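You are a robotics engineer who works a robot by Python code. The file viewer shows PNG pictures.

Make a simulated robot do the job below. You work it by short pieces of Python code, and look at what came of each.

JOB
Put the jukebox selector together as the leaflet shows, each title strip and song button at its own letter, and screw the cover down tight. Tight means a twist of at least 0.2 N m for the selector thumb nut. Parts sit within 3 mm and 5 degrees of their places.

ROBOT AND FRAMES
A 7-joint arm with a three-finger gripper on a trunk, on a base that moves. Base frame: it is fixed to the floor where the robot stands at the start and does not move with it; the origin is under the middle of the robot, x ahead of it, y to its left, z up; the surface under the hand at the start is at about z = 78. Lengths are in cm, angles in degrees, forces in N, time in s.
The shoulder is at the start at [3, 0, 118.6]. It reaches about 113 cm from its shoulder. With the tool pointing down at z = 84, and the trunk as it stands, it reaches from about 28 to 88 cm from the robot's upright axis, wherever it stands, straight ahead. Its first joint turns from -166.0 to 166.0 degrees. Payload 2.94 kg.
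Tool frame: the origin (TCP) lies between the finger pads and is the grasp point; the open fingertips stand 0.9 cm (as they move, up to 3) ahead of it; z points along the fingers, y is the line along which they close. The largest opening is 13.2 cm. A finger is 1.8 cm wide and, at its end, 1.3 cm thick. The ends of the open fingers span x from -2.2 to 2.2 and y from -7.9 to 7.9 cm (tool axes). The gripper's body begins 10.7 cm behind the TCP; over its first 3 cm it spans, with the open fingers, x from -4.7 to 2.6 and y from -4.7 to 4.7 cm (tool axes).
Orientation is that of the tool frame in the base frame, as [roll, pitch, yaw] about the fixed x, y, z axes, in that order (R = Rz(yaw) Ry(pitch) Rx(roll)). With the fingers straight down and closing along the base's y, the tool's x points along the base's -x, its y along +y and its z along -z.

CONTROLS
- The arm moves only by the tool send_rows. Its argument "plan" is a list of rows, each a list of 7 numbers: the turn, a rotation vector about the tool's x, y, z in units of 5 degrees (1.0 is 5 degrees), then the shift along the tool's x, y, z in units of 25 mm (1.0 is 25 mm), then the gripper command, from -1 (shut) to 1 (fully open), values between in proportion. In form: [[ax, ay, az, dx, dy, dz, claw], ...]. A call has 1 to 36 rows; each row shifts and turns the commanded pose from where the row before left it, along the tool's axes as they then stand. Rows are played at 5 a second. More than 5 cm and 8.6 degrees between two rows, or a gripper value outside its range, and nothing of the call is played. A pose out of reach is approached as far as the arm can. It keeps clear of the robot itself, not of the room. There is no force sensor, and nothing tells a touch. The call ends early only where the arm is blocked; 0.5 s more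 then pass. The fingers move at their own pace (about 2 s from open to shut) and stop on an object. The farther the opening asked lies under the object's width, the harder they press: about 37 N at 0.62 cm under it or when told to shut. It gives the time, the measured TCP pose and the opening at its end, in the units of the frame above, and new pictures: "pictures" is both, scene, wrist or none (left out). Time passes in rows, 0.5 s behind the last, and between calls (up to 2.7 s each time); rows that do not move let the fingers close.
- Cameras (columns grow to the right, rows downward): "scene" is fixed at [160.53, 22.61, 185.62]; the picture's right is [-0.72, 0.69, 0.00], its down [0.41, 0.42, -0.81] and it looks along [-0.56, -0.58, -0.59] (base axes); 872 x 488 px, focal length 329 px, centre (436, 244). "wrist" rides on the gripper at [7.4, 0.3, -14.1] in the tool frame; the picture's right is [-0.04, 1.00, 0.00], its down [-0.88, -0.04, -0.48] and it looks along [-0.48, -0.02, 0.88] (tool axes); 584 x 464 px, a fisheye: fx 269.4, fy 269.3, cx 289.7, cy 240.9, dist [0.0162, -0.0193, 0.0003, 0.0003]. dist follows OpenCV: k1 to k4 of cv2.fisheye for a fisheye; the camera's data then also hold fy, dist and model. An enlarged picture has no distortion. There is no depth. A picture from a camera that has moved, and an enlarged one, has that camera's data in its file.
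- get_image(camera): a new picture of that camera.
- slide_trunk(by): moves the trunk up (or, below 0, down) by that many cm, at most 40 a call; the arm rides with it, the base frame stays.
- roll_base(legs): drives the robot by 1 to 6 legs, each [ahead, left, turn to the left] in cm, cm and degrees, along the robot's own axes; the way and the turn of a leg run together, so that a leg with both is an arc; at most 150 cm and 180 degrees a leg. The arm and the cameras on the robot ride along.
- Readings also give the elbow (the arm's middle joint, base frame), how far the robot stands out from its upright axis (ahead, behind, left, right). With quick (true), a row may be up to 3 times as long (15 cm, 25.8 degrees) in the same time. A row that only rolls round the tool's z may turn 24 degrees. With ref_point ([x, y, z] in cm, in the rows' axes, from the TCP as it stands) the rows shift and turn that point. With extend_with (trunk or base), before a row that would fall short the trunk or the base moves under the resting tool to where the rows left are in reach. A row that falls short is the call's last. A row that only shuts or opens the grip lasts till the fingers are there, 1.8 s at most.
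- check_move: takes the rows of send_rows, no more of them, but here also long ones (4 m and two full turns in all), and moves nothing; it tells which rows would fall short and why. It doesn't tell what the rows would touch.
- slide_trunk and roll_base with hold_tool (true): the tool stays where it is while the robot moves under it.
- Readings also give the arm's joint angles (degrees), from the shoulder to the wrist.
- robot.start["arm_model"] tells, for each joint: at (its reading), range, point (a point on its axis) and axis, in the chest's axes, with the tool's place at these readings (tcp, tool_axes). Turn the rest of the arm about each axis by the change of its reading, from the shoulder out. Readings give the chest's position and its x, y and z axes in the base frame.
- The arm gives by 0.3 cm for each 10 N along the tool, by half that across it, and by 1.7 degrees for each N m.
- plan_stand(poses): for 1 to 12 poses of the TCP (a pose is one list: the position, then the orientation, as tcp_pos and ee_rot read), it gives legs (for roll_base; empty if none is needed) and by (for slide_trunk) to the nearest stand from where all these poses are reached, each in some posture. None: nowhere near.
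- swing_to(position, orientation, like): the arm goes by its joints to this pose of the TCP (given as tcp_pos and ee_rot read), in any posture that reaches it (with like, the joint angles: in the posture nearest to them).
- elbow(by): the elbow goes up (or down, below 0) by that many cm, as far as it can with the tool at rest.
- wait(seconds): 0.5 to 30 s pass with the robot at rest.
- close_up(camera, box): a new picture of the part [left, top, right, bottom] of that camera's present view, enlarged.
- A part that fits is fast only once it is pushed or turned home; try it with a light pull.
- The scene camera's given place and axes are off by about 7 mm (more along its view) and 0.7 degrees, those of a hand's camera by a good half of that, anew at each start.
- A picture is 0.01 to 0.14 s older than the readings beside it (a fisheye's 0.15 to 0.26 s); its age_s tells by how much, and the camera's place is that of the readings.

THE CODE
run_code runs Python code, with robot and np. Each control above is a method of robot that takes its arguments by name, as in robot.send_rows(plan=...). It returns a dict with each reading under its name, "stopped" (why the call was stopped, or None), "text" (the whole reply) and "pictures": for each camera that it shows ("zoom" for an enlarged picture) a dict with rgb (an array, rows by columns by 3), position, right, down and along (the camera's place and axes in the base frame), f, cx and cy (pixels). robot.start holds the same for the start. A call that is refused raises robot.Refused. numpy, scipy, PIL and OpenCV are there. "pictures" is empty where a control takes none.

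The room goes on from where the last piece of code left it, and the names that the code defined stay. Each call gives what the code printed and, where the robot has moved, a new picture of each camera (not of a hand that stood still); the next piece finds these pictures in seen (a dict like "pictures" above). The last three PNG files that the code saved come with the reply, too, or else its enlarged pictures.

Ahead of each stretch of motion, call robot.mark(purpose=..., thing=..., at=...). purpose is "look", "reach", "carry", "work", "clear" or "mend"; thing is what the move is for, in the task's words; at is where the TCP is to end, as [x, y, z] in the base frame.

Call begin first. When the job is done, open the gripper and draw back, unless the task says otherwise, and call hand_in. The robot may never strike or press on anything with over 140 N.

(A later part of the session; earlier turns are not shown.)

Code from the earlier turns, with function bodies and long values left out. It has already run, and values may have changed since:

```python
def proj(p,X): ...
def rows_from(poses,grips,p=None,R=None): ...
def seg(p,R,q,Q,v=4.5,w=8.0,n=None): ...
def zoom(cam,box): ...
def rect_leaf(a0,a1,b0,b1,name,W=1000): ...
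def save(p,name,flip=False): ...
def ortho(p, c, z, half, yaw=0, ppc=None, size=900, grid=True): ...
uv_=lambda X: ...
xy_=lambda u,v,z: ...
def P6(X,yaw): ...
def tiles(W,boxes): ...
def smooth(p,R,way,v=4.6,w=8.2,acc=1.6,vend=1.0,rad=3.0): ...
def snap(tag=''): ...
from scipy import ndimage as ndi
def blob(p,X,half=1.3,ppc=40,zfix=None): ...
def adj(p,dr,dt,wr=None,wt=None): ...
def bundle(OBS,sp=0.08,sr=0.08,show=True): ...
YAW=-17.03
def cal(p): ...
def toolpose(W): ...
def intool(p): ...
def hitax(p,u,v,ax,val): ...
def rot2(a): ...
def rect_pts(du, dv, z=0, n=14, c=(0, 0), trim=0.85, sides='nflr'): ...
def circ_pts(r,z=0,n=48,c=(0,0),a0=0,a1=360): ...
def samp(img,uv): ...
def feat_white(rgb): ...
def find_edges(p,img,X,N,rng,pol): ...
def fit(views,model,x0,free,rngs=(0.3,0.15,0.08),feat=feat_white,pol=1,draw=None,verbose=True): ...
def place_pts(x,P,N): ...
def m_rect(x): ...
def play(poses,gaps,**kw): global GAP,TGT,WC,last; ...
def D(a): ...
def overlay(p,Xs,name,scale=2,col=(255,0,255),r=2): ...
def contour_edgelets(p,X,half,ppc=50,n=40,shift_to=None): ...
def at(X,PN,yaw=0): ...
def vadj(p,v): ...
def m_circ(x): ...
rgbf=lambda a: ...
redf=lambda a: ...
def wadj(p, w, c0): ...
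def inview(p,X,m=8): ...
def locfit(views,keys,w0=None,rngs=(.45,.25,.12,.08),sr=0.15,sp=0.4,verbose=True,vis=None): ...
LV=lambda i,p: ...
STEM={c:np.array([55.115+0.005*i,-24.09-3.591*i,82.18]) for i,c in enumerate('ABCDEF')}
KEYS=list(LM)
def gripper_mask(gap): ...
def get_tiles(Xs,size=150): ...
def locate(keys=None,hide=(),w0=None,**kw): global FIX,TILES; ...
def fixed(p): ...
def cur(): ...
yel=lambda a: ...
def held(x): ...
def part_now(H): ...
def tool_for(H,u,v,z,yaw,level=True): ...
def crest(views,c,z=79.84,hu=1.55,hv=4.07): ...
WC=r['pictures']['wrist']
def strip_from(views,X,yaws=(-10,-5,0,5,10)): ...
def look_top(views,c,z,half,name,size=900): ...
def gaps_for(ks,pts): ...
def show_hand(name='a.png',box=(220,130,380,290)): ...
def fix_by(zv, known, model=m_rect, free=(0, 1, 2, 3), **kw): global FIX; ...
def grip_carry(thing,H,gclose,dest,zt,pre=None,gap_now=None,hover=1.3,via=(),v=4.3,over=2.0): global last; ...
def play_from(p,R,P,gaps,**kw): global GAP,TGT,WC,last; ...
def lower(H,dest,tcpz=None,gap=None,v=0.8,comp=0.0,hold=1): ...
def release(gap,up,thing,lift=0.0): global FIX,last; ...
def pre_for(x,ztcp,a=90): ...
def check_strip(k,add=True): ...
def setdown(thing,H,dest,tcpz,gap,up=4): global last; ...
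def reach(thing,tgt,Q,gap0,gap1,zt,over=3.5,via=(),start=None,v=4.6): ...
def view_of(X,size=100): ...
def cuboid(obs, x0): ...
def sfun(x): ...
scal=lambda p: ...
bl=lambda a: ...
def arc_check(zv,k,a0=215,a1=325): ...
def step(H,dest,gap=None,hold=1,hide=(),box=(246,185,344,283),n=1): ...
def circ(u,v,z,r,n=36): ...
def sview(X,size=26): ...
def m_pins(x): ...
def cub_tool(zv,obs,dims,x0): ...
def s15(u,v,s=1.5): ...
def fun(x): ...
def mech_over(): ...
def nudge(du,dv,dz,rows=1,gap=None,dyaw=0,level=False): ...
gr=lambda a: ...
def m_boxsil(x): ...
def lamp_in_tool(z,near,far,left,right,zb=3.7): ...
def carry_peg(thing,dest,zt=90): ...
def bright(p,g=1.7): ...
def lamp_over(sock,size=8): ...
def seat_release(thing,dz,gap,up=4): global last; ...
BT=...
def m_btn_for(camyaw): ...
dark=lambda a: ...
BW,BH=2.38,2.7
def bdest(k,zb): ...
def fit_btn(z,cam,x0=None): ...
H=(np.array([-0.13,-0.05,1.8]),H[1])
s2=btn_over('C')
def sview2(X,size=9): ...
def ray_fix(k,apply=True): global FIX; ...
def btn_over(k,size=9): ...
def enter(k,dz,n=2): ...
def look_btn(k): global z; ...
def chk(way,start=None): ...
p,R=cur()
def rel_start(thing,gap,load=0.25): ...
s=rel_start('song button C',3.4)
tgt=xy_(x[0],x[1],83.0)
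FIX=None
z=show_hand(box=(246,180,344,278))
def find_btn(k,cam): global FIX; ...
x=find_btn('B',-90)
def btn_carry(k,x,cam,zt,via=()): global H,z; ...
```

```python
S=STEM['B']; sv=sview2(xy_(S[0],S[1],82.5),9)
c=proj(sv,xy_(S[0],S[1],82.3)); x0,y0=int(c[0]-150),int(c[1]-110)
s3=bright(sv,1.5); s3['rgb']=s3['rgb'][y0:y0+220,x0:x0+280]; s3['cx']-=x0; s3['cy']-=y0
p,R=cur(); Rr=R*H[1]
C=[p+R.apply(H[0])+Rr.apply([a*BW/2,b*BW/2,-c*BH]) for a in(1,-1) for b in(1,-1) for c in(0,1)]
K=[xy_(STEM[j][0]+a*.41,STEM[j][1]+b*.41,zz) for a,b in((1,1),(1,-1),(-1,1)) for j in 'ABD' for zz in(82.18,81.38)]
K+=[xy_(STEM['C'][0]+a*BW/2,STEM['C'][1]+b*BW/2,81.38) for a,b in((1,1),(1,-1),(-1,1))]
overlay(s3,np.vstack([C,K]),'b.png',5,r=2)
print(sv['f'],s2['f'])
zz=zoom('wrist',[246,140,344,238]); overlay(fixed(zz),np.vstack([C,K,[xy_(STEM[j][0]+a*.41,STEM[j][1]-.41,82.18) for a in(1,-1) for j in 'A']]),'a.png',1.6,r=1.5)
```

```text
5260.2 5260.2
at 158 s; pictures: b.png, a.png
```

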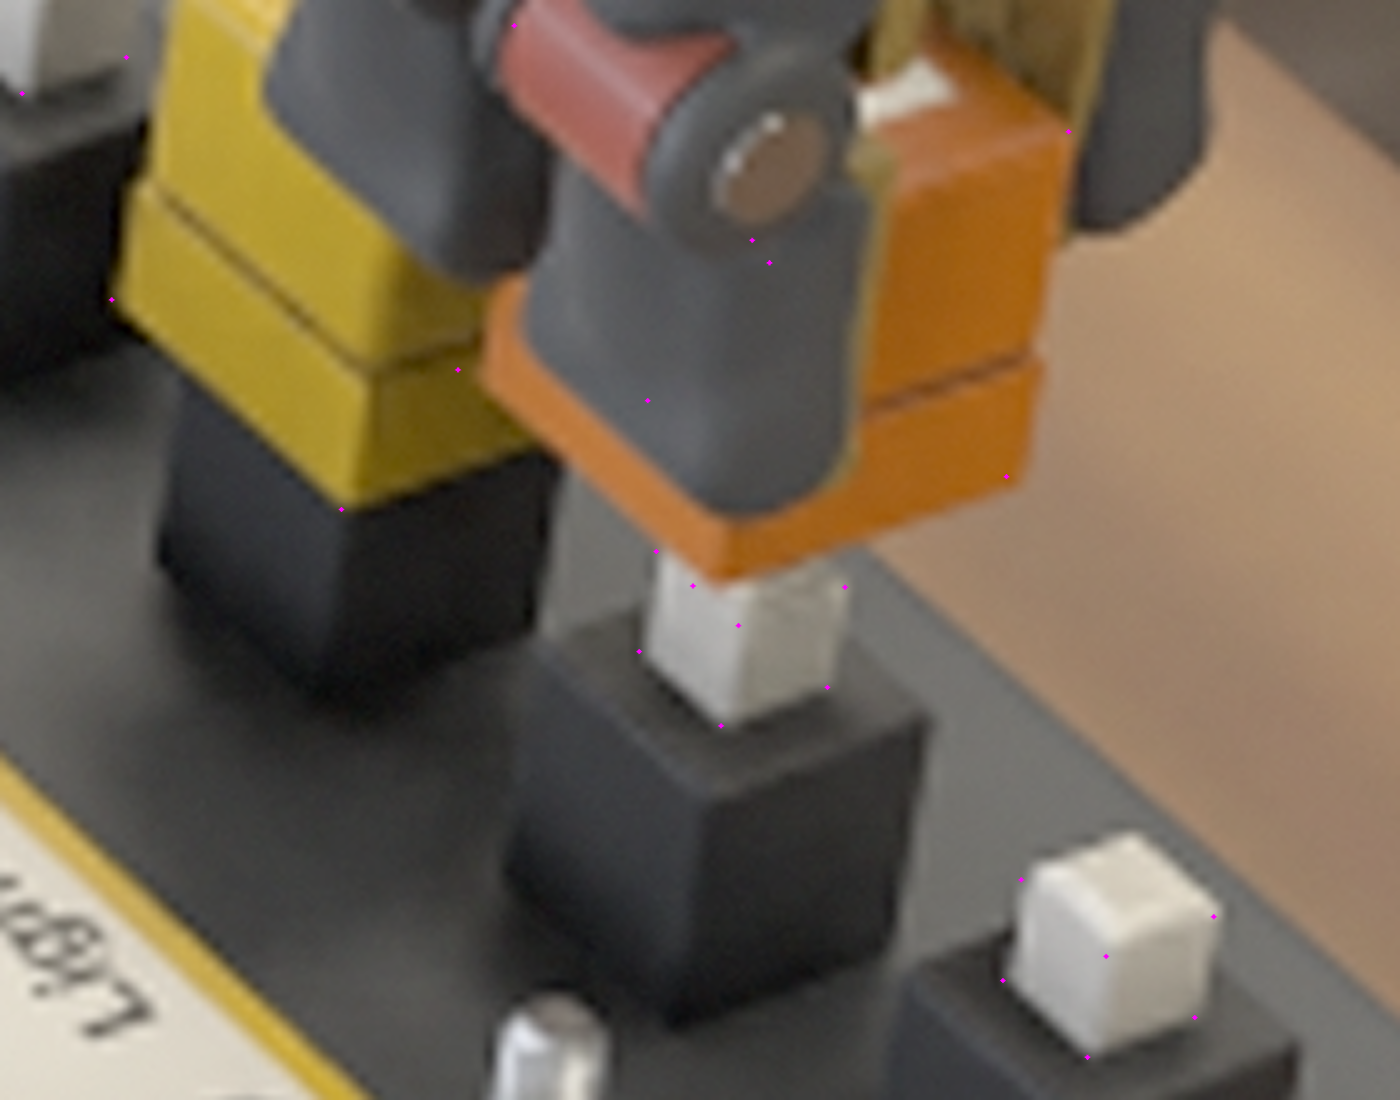

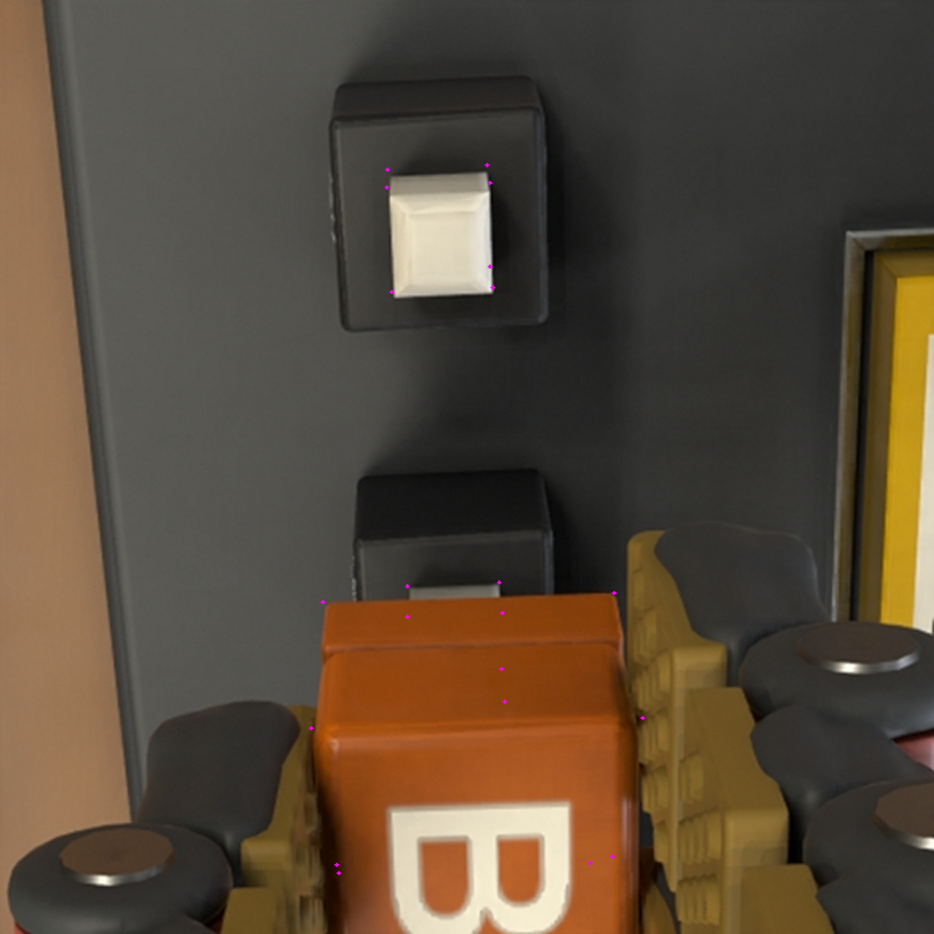

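```python
gam=lambda a:(255*(a/255.)**0.5).astype(np.float32)
xa=fit([fixed(zz)],m_rect,[*STEM['A'],0,.82,.82],[0,1],rngs=(.12,.06)); d=xy_(*STEM['A'])-xy_(*xa[:3]); print(uv_(d))
FIX=(FIX[0],FIX[1]+np.r_[0,0,0,d],FIX[2])
def m_sw(x):
    # near (+v) bottom edge and the two side edges of a switch body's top, near half
    P=[];N=[]
    for t in np.linspace(-.6,.6,12): P.append((t,x[4]/2,x[5])); N.append((0,1,0))
    for t in np.linspace(0.55,.8,6):
        P+=[(x[4]/2,t,-.04),(-x[4]/2,t,-.04)]; N+=[(1,0,0),(-1,0,0)]
    return place_pts(x,np.array(P,float),np.array(N,float))
for k in 'AB':
    xs=fit([fixed(zz)],m_sw,[*STEM[k][:2],81.38,0,1.78,-2.0],[0,4,5],feat=gam,pol=0,rngs=(.1,.06),draw='c.png')
print(part_now(H)-bdest('B',82.18))
```

```text
fit [ 55.13 -24.14  82.18   0.     0.82   0.82] med res 0.4 inl 28 / 46
[-0.02  0.05  0.  ]
fit [ 55.11 -24.09  81.38   0.     1.77  -1.89] med res 0.2 inl 24 / 24
fit [ 55.12 -27.68  81.38   0.     1.78  -2.01] med res 0.19 inl 24 / 24
[ 0.08 -0.23  1.   -0.61]
at 158 s; pictures: c.png
```

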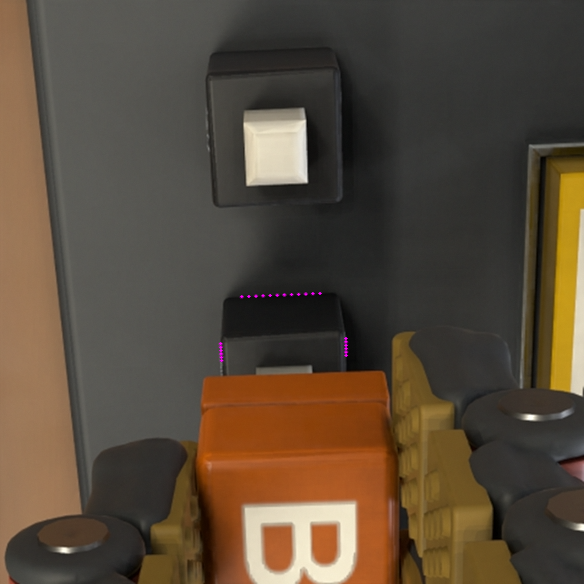

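```python
def sview2(X,size=9):
    sv=sview(X,size); k=sv['f']/5260.2; sv['cx']+=2.2*k; sv['cy']-=2.0*k
    return sv
def local_fix(k):
    global FIX
    x=fit([fixed(z)],m_sw,[*STEM[k][:2],81.38,0,1.78,-2.0],[0,1],feat=gam,pol=0,rngs=(.14,.07),verbose=False)
    d=xy_(*STEM[k][:2],0)-xy_(x[0],x[1],0); print('local',uv_(d))
    if np.abs(d).max()<0.15: FIX=(FIX[0],FIX[1]+np.r_[0,0,0,d],FIX[2])
def look_btn(k,local=True):
    global z
    locate(hide=['s'+k]); z=show_hand(box=(246,170,344,268))
    if local: local_fix(k)
    ray_fix(k); btn_over(k)
ray_fix('B')
lower(H,bdest('B',82.45),comp=0.1)
look_btn('B')
```

```text
along the ray [0.08] with du free [ 0.11 -0.04]
button off [ 0.08 -0.27  0.93 -0.61]
t 158.8 uvz [ 54.97 -27.83  86.81] err cam [-0.22 -0.02  0.16] read [0.04 0.29 0.24] rerr [ 0.28  0.13 -0.04] [0.18 0.26 0.01] gap 2.39 stopped None j [32.9, 1.8, 48.2, 114.7, 0.7, 15.4, 73.1]
loc rot [ 0.02  0.13 -0.09] shift uvz [ 0.17  0.15 -0.07] {'sA': '22/24', 'sD': '24/24', 'sE': '22/22', 'sF': '20/20', 'lC': '19/19', 'lB': '38/38', 'lA': '40/40', 'lD': '16/18'}
 true uvz [ 55.09 -27.69  86.74] vs target [-0.09  0.13  0.09] tilt/yaw [ 0.21  0.34 -0.13]
local [-937.27    0.      0.  ]
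along the ray [0.1] with du free [0.01 0.08]
button off [-0.1   0.09  0.17 -0.13]
at 159 s; pictures: scene, wrist, b.png, a.png
```

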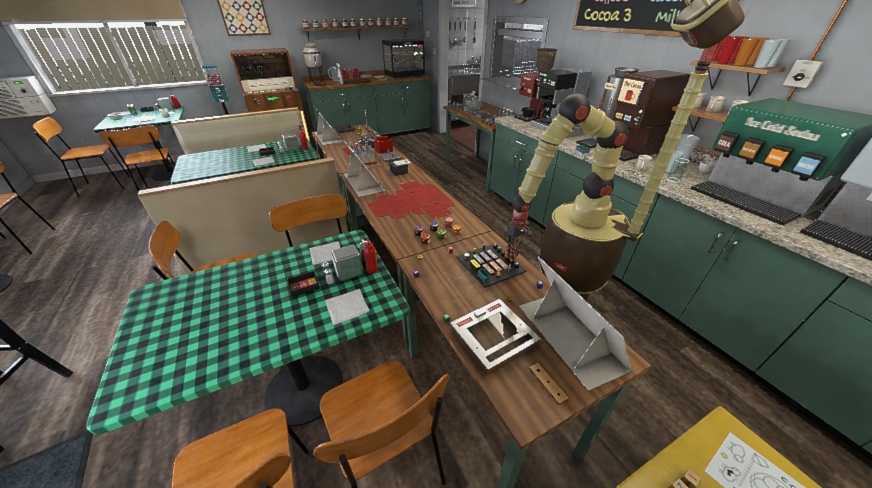

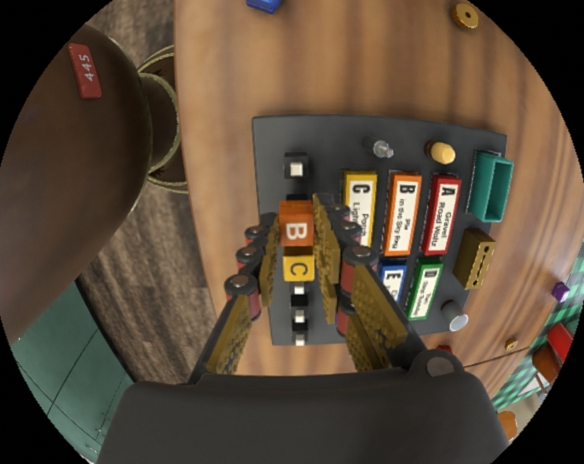

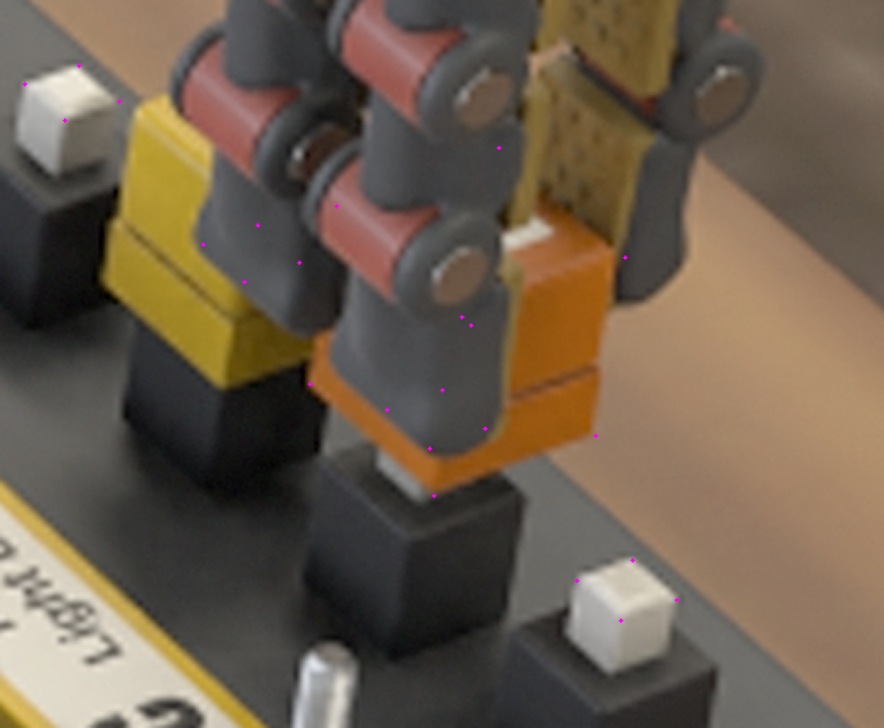

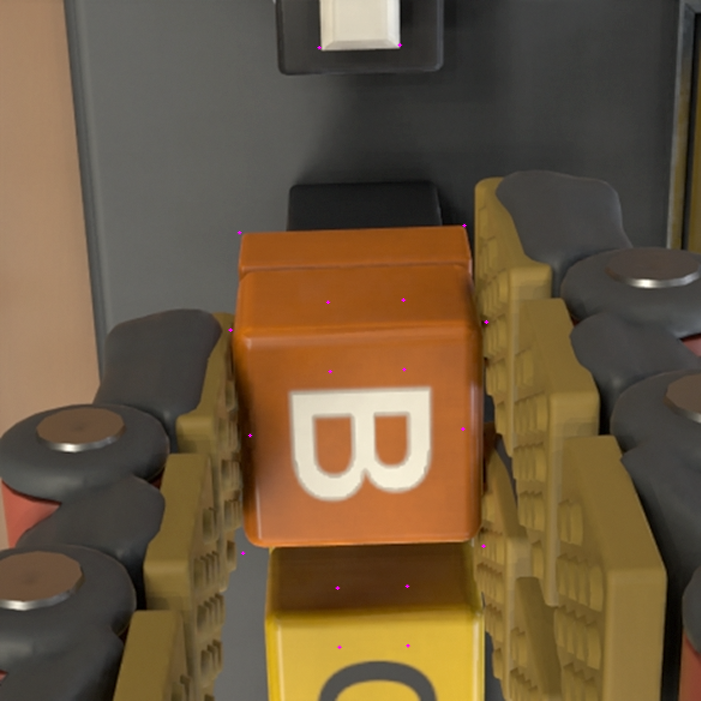

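```python
def m_sw(x):
    P=[];N=[]
    for t in np.linspace(-.6,.6,12): P.append((t,x[4]/2,x[5])); N.append((0,1,0))
    for t in np.linspace(0.35,.8,6):
        P+=[(x[4]/2-.01,x[4]/2-.06,x[5]+t),(-x[4]/2+.01,x[4]/2-.06,x[5]+t)]; N+=[(1,0,0),(-1,0,0)]
    return place_pts(x,np.array(P,float),np.array(N,float))
local_fix('B'); print(part_now(H)-bdest('B',82.18))
enter('B',0.65)
look_btn('B',local=False)
```

```text
local [-0.02  0.04  0.  ]
[-0.12  0.13  0.17 -0.13]
t 159.6 uvz [ 55.03 -27.92  86.26] err cam [-0.16 -0.1   0.26] read [-0.11  0.18  0.24] rerr [-0.12 -0.16  0.09] [-0.12 -0.    0.15] gap 2.39 stopped None j [33.1, 2.5, 48.6, 114.2, 0.7, 14.7, 73.0]
loc rot [ 0.04 -0.03 -0.11] shift uvz [0.12 0.07 0.19] {'sA': '24/24', 'sD': '24/24', 'sE': '24/24', 'sF': '22/22', 'lC': '19/19', 'lB': '37/38', 'lA': '40/40', 'lD': '18/18'}
 true uvz [ 55.15 -27.84  86.45] vs target [-0.05 -0.02  0.44] tilt/yaw [-0.02 -0.2  -0.02]
along the ray [0.52] with du free [ 0.74 -0.2 ]
button off [-0.04 -0.24 -0.5  -0.16]
at 160 s; pictures: scene, wrist, b.png, a.png
```

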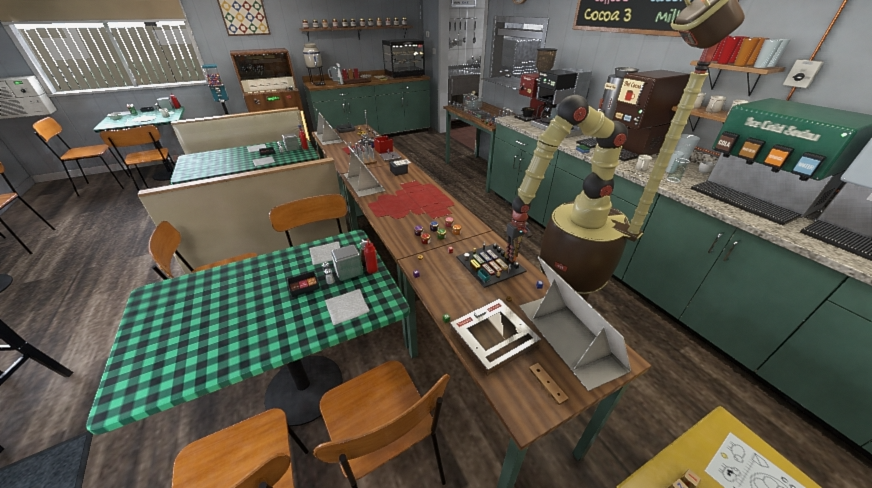

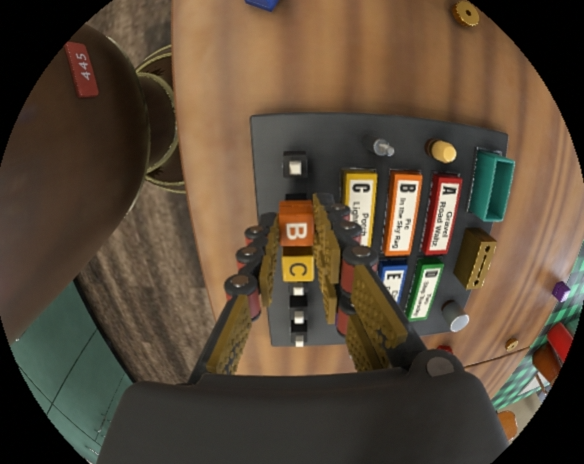

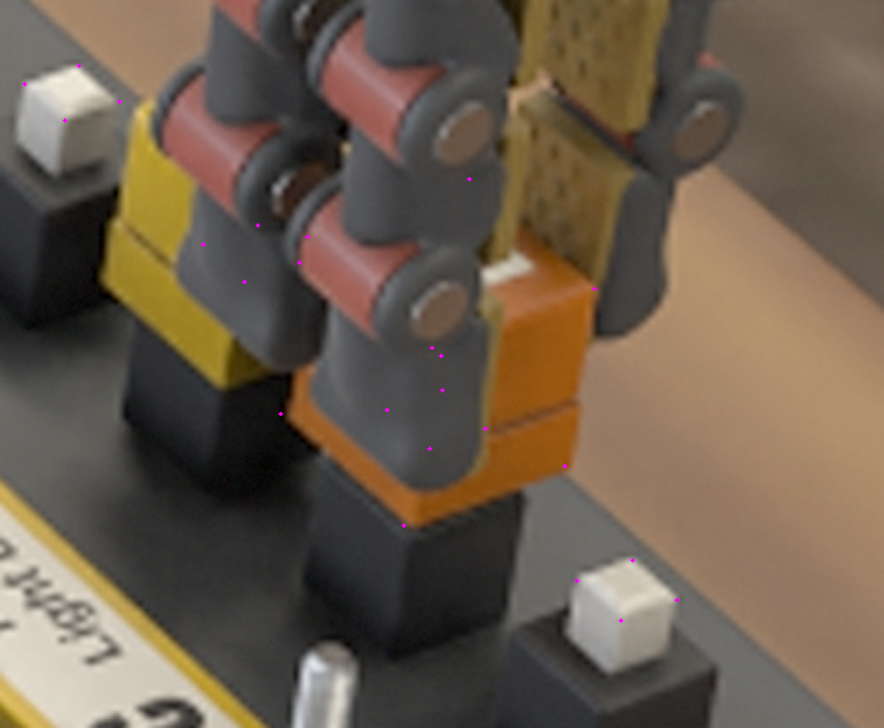

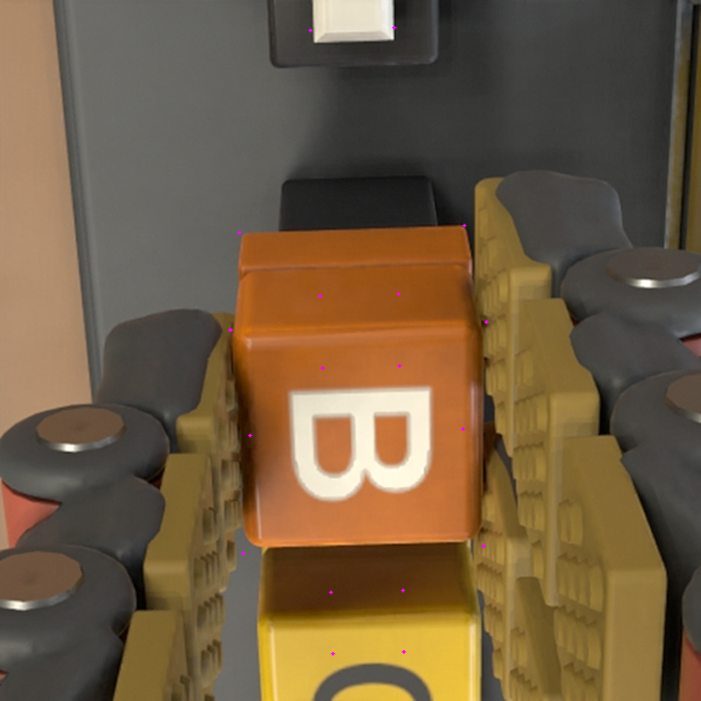

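```python
robot.mark(purpose='work',thing='song button B',at=(cur()[0]-[0,0,.4]).tolist())
nudge(0.02,0.05,-0.7,rows=2)
look_btn('B')
```

```text
t 160.3 uvz [ 54.95 -27.97  85.85] err cam [-0.21  0.04  0.57] read [-0.04  0.53  0.6 ] rerr [-0.27  0.01  0.09] [-0.42 -0.02  0.07] gap 2.39 stopped None j [32.8, 3.1, 49.0, 113.8, -0.4, 14.0, 74.3]
loc rot [ 0.21  0.03 -0.08] shift uvz [ 0.31  0.13 -0.06] {'sA': '24/24', 'sD': '24/24', 'sE': '24/24', 'sF': '19/19', 'lC': '19/19', 'lB': '39/39', 'lA': '40/40', 'lD': '17/19'}
 true uvz [ 55.23 -27.79  85.76] vs target [0.06 0.22 0.49] tilt/yaw [-0.07  0.03  0.01]
local [-0.03  0.02  0.  ]
along the ray [0.14] with du free [0.11 0.02]
button off [ 0.02 -0.01 -0.84 -0.14]
at 160 s; pictures: scene, wrist, b.png, a.png
```

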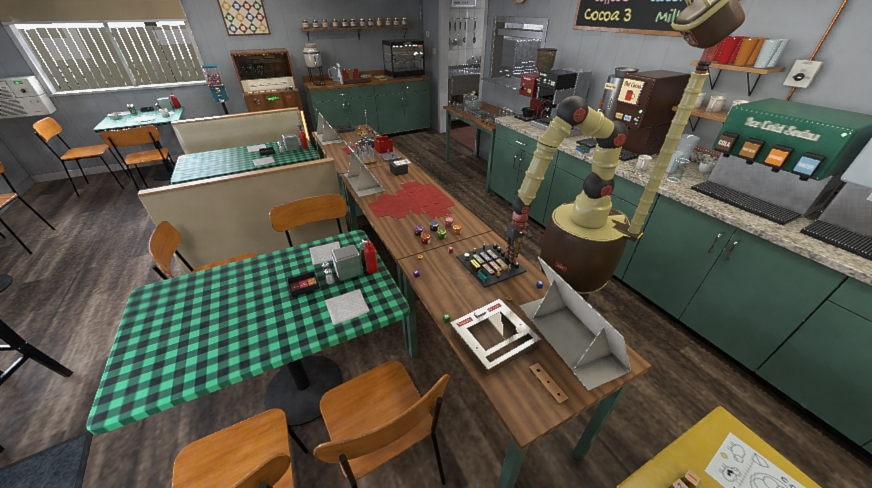

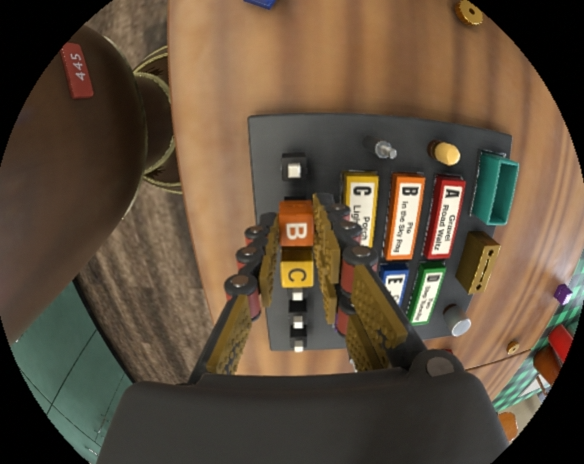

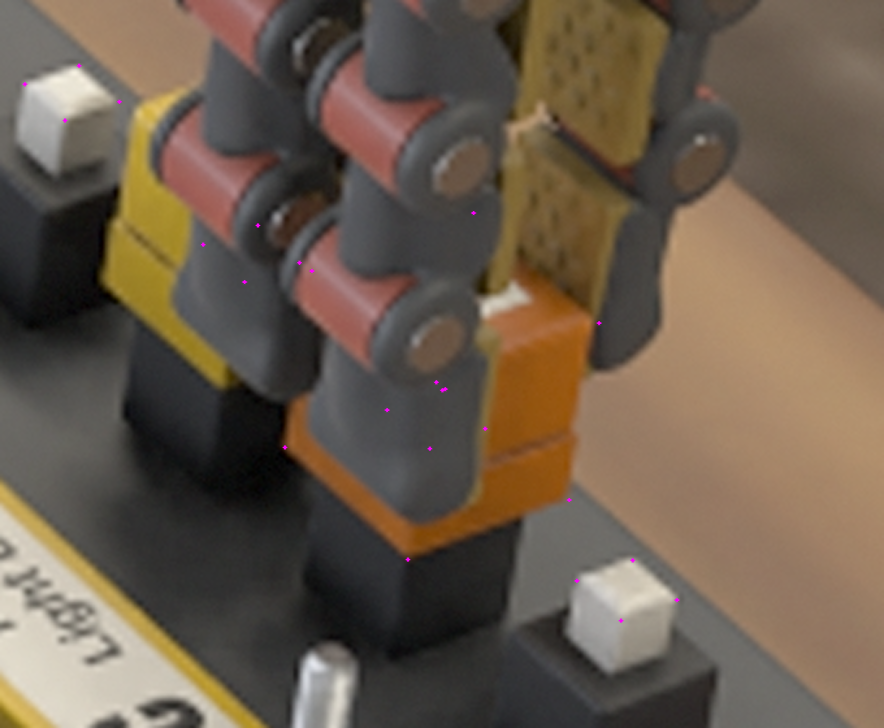

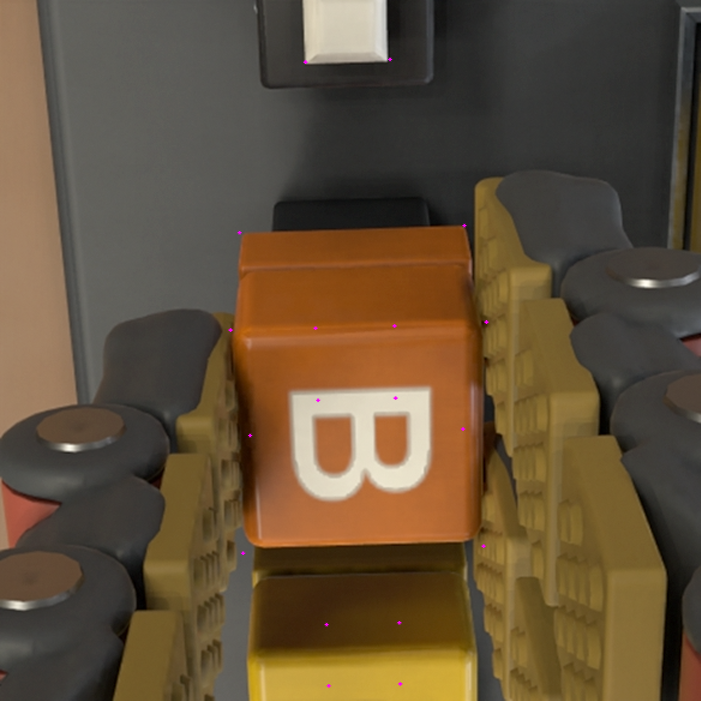

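```python
import inspect
print(KEYS)
print(cur())
```

```text
['sA', 'sB', 'sD', 'sE', 'sF', 'lC', 'lB', 'lF', 'lA', 'lE', 'lD']
(array([ 44.63, -42.78,  85.64]), Rotation.from_matrix(array([[ 0.29,  0.96, -0.  ],
                            [ 0.96, -0.29,  0.  ],
                            [ 0.  , -0.  , -1.  ]])))
at 160 s; pictures: none, as the robot has not moved
```

```python
s=rel_start('song button B',3.4); KEYS.remove('sB')
k='A'; x=BT[k]
reach('song button A',xy_(x[0],x[1],83.0),D(x[3]-90),3.4,3.9,89,start=s)
z=show_hand(box=(246,180,344,278)); x=find_btn(k,-90); print(x)
```

```text
released, gap 3.41 t 161.8
t 165.0 uvz [ 76.52 -51.31  83.14] err cam [-0.08  0.19  0.14] rerr [0.15 0.03 0.13] gap 3.92 stopped None j [48.1, 37.2, 33.1, 72.4, 0.2, 37.3, -14.1]
fit [ 77.1  -51.6   80.55  73.42   2.38   2.7 ] med res 0.34 inl 45 / 48
tool [ 76.02 -51.2   83.4 ] button in tool [-0.64 -0.12  2.6 ]
[ 76.6  -51.5   80.8   73.42   2.38   2.7 ]
at 165 s; pictures: scene, wrist, a.png, c.png
```

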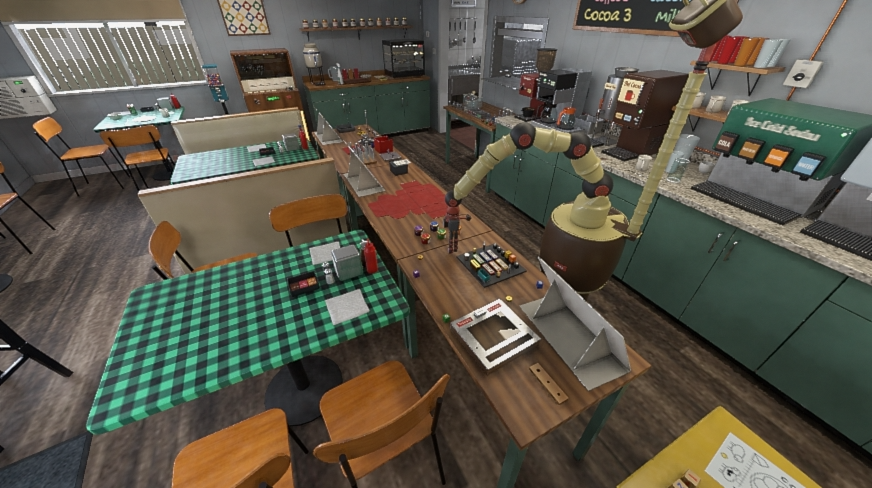

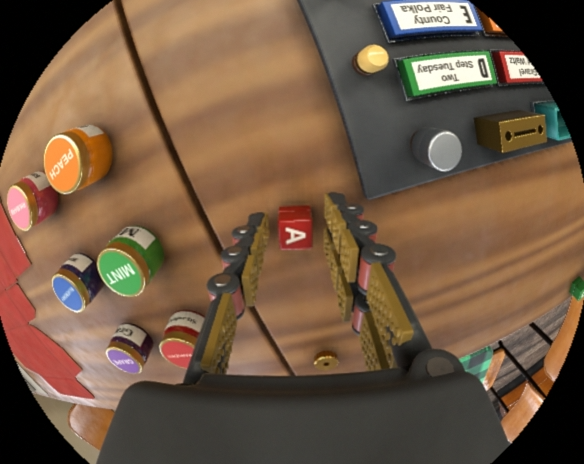

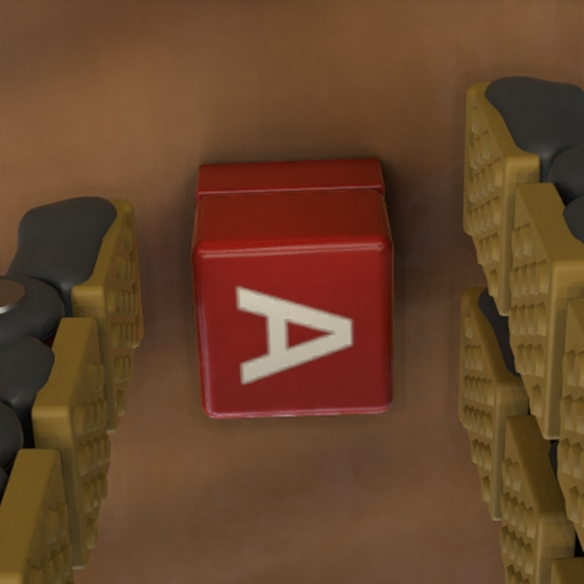

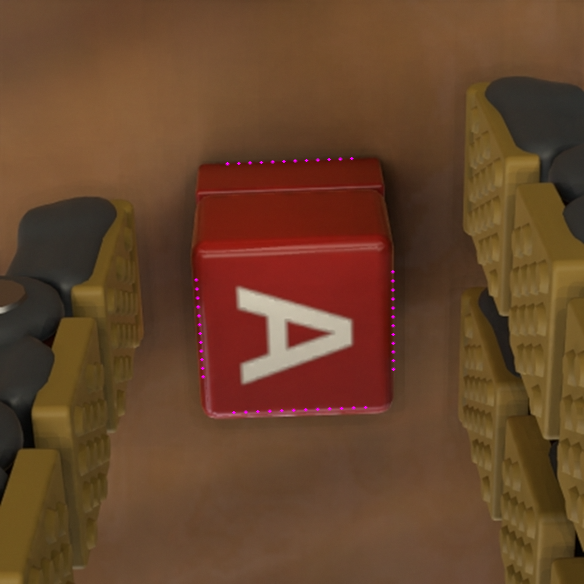

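```python
btn_carry('A',x,-90,90.0)
```

```text
gap after closing 2.39
t 170.4 uvz [ 55.63 -24.55  87.23] err cam [ 0.52 -0.46 -0.4 ] rerr [-0.2   0.02 -0.1 ] gap 2.39 stopped None j [27.3, 0.9, 48.5, 115.0, -0.1, 15.2, 80.1]
loc rot [ 0.12 -0.01 -0.07] shift uvz [ 0.23  0.11 -0.26] {'sD': '24/24', 'sE': '20/20', 'sF': '21/21', 'lB': '20/20', 'lA': '40/40'}
 true uvz [ 55.85 -24.41  86.95] vs target [ 0.73 -0.32 -0.68] tilt/yaw [-0.08 -0.02 -0.17]
fit [ 55.79 -24.15  85.68  -0.58   2.38   2.7 ] med res 0.28 inl 40 / 48
in tool [ 0.26 -0.06  1.27]
along the ray [-0.15] with du free [-0.24  0.09]
button off [ 0.67  0.    0.94 -0.58]
at 170 s; pictures: scene, wrist, c.png, b.png, a.png
```

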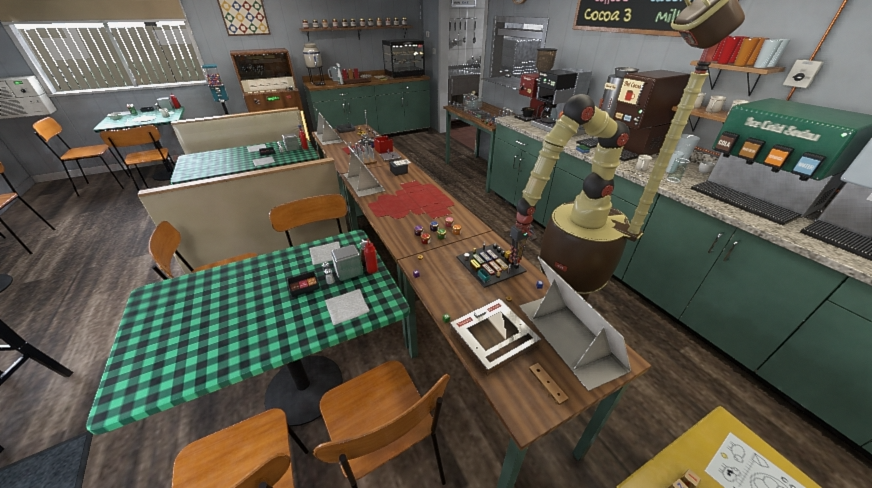

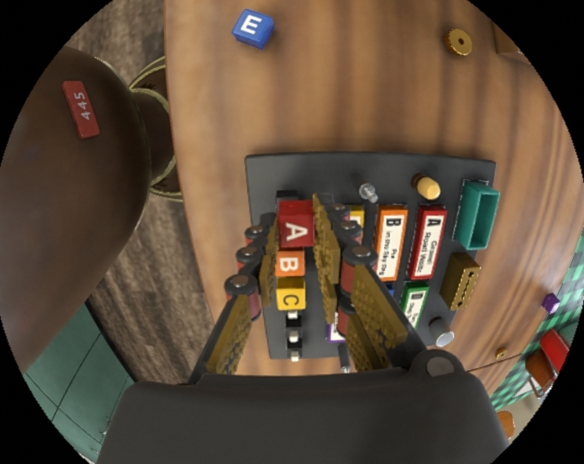

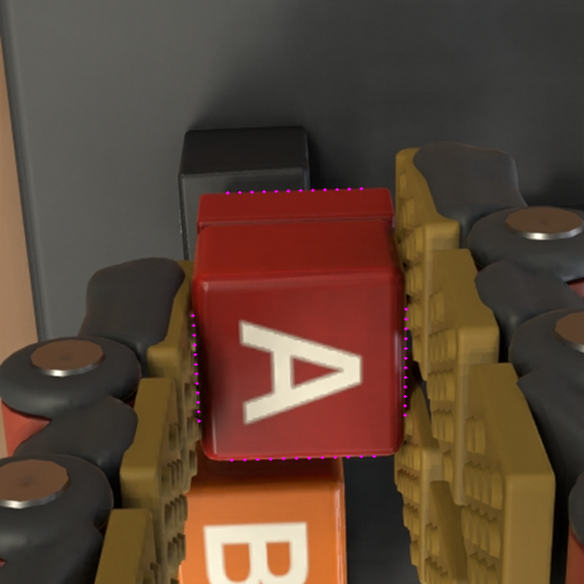

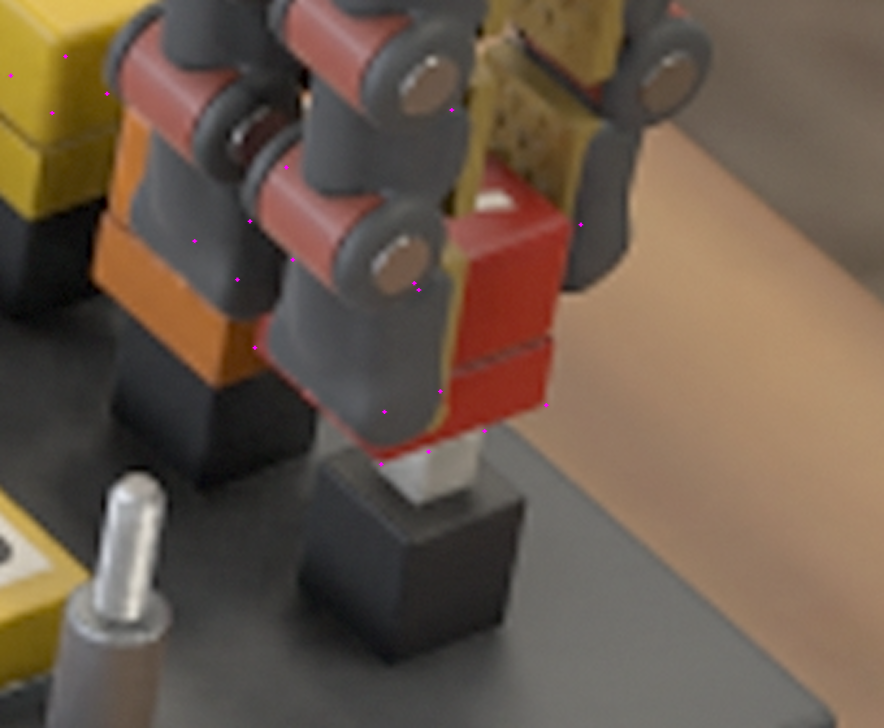

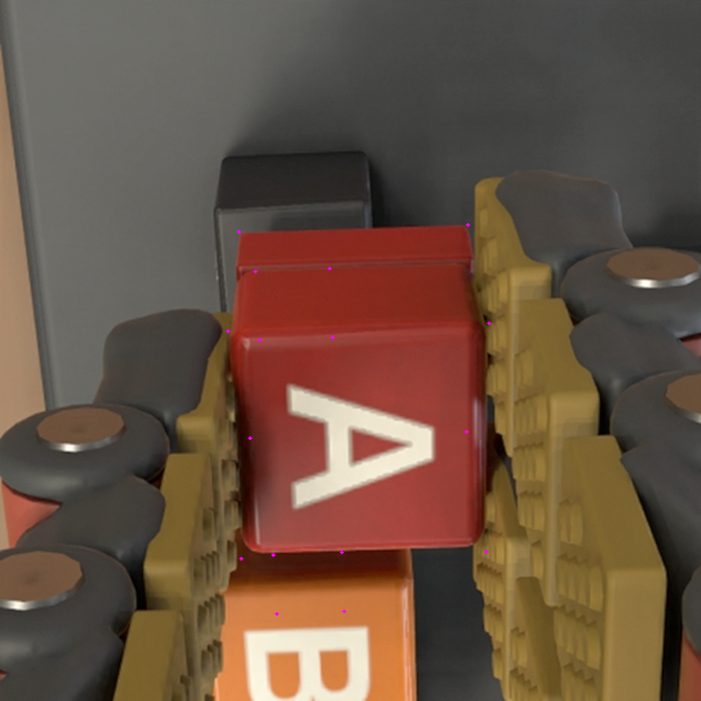

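```python
lower(H,bdest('A',82.45),comp=0.1); look_btn('A')
```

```text
t 171.2 uvz [ 54.97 -24.46  86.55] err cam [-0.21 -0.12  0.23] read [-0.04  0.17  0.3 ] rerr [-0.2  -0.09  0.09] [-0.07  0.12 -0.08] gap 2.39 stopped None j [27.4, 1.2, 49.2, 115.3, -0.3, 14.0, 79.6]
loc rot [ 0.11 -0.01 -0.13] shift uvz [ 0.26  0.03 -0.15] {'sD': '24/24', 'sE': '20/20', 'sF': '22/23', 'lB': '22/22', 'lA': '40/40'}
 true uvz [ 55.2  -24.4   86.38] vs target [ 0.02 -0.06  0.06] tilt/yaw [-0.05 -0.12 -0.05]
local [-0.01  0.05  0.  ]
along the ray [0.03] with du free [-0.11  0.13]
button off [ 0.02 -0.02  0.21 -0.05]
at 171 s; pictures: scene, wrist, b.png, a.png
```

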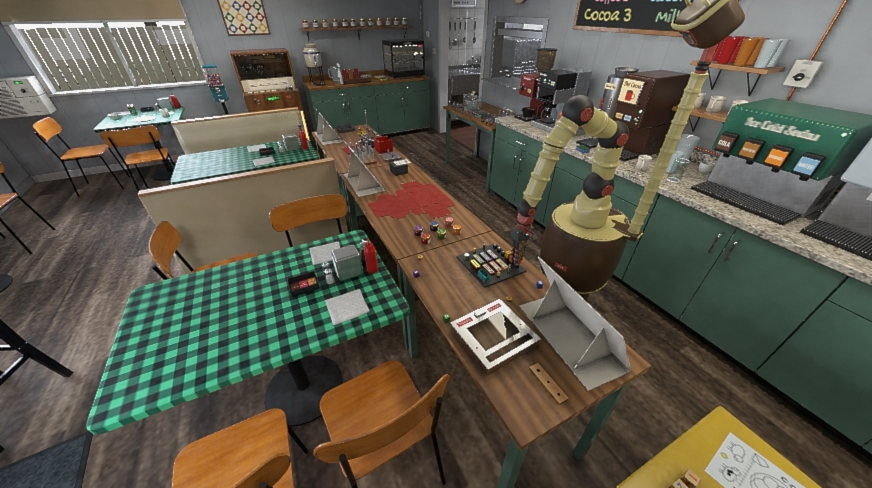

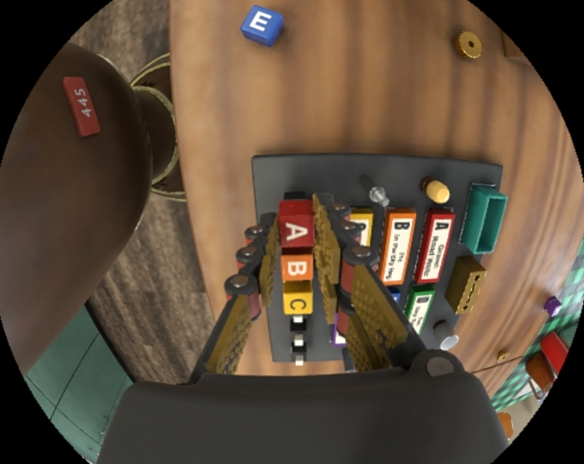

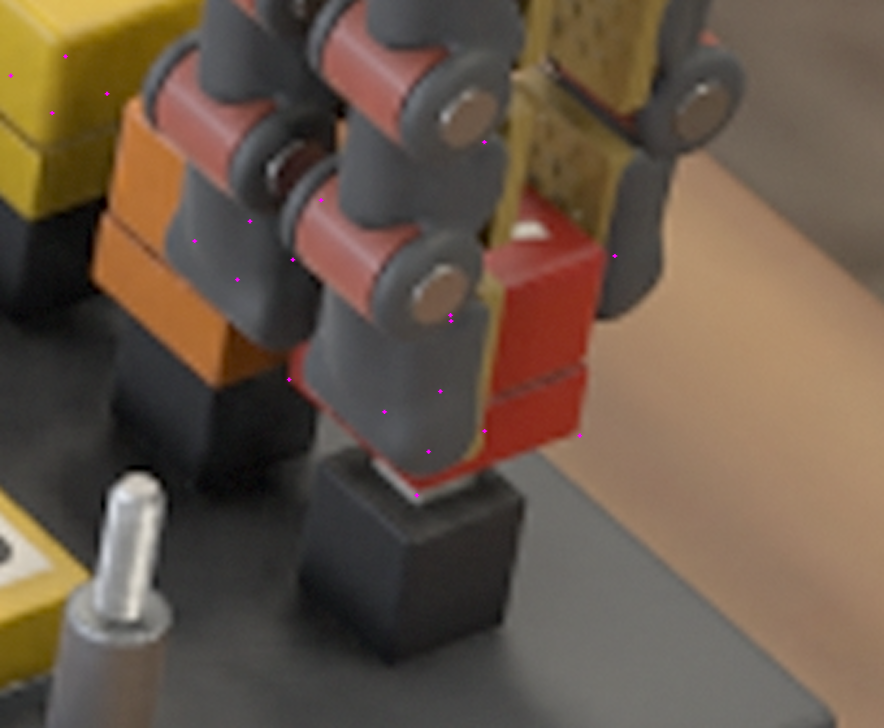

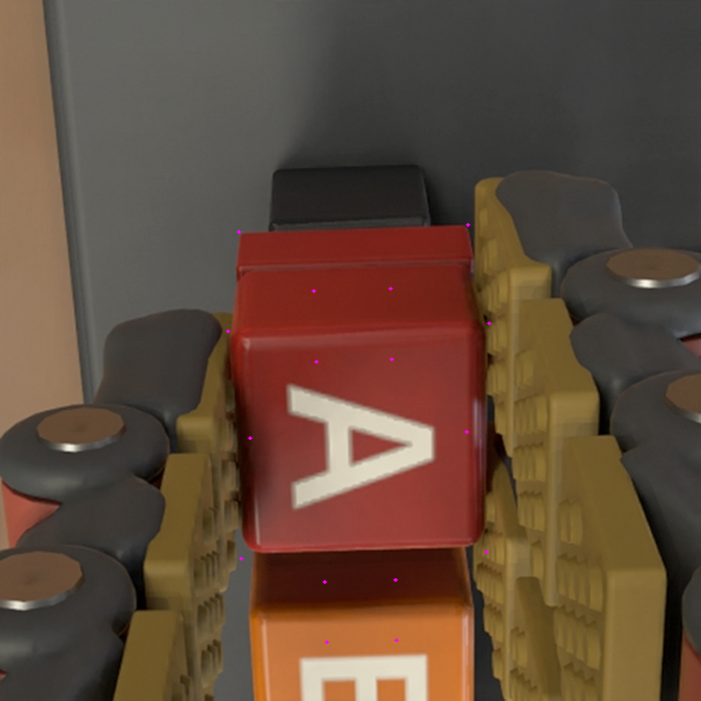

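```python
enter('A',0.65); look_btn('A',local=False)
```

```text
t 172.1 uvz [ 54.92 -24.47  85.93] err cam [-0.26 -0.12  0.22] read [-0.05  0.3   0.33] rerr [-0.17 -0.01  0.  ] [ 0.02  0.22 -0.04] gap 2.39 stopped None j [27.4, 1.6, 49.7, 115.1, -0.2, 13.2, 79.5]
loc rot [ 0.09 -0.06 -0.03] shift uvz [0.2  0.13 0.14] {'sD': '23/23', 'sE': '18/18', 'sF': '20/20', 'lB': '21/21', 'lA': '40/40'}
 true uvz [ 55.12 -24.31  86.06] vs target [-0.05  0.04  0.35] tilt/yaw [-0.06 -0.09 -0.03]
along the ray [0.32] with du free [ 0.53 -0.19]
button off [-0.05 -0.11 -0.38 -0.08]
at 172 s; pictures: scene, wrist, b.png, a.png
```

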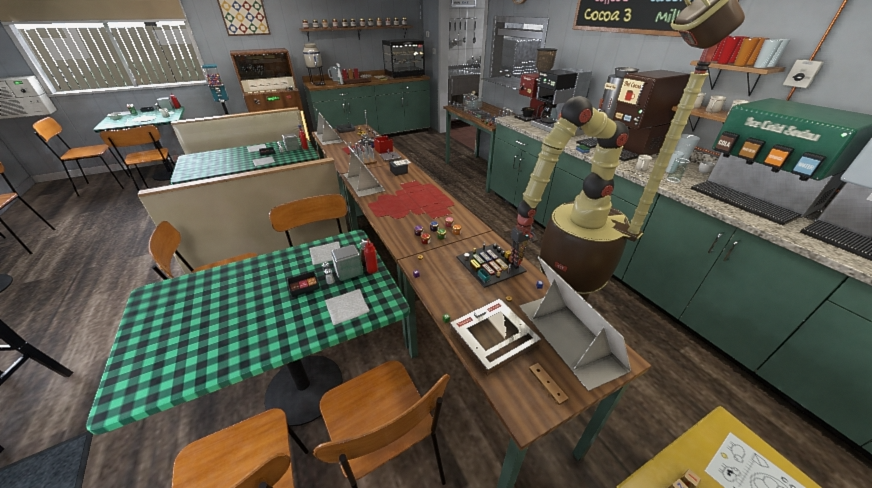

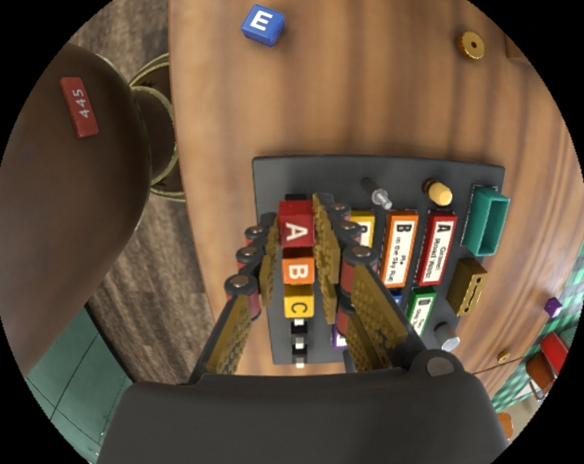

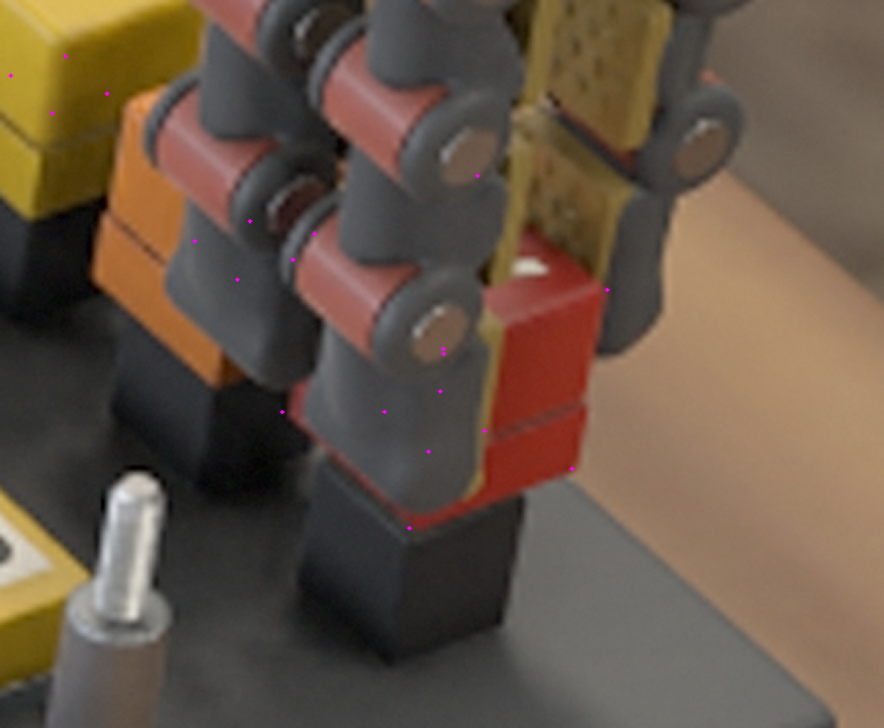

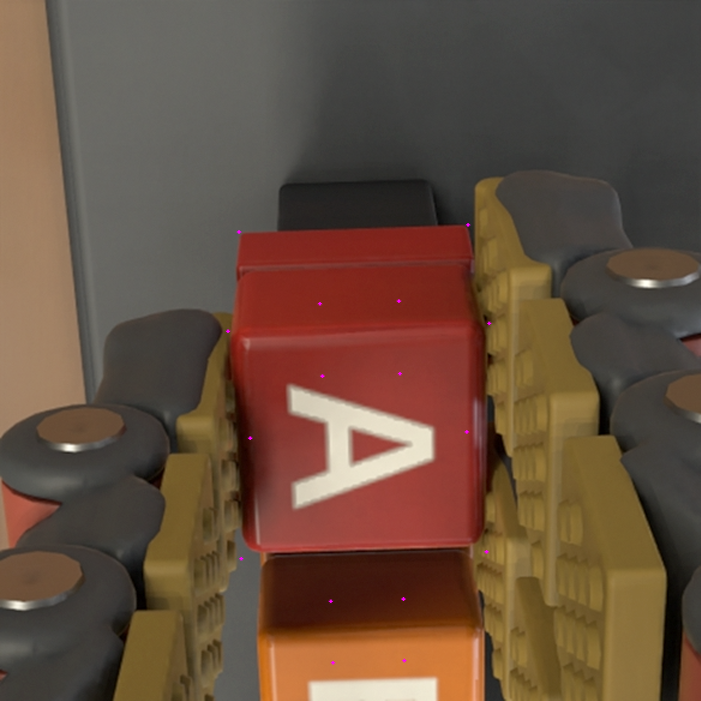

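```python
robot.mark(purpose='work',thing='song button A',at=(cur()[0]-[0,0,0.45]).tolist())
nudge(0,0,-0.7,rows=2); look_btn('A')
```

```text
t 172.8 uvz [ 54.99 -24.56  85.46] err cam [-0.13 -0.11  0.39] read [-0.13  0.41  0.48] rerr [-0.04 -0.03 -0.  ] [ 0.07  0.2  -0.01] gap 2.39 stopped None j [27.3, 2.3, 50.1, 114.6, -0.3, 12.6, 79.7]
loc rot [ 0.15  0.04 -0.  ] shift uvz [ 0.15  0.15 -0.04] {'sD': '22/22', 'sE': '21/21', 'sF': '18/18', 'lB': '21/21', 'lA': '40/40'}
 true uvz [ 55.12 -24.38  85.4 ] vs target [-0.    0.07  0.33] tilt/yaw [ 0.1   0.04 -0.  ]
local [-0.01  0.04  0.  ]
along the ray [0.12] with du free [0.11 0.01]
button off [-0.06 -0.04 -0.86 -0.08]
at 173 s; pictures: scene, wrist, b.png, a.png
```

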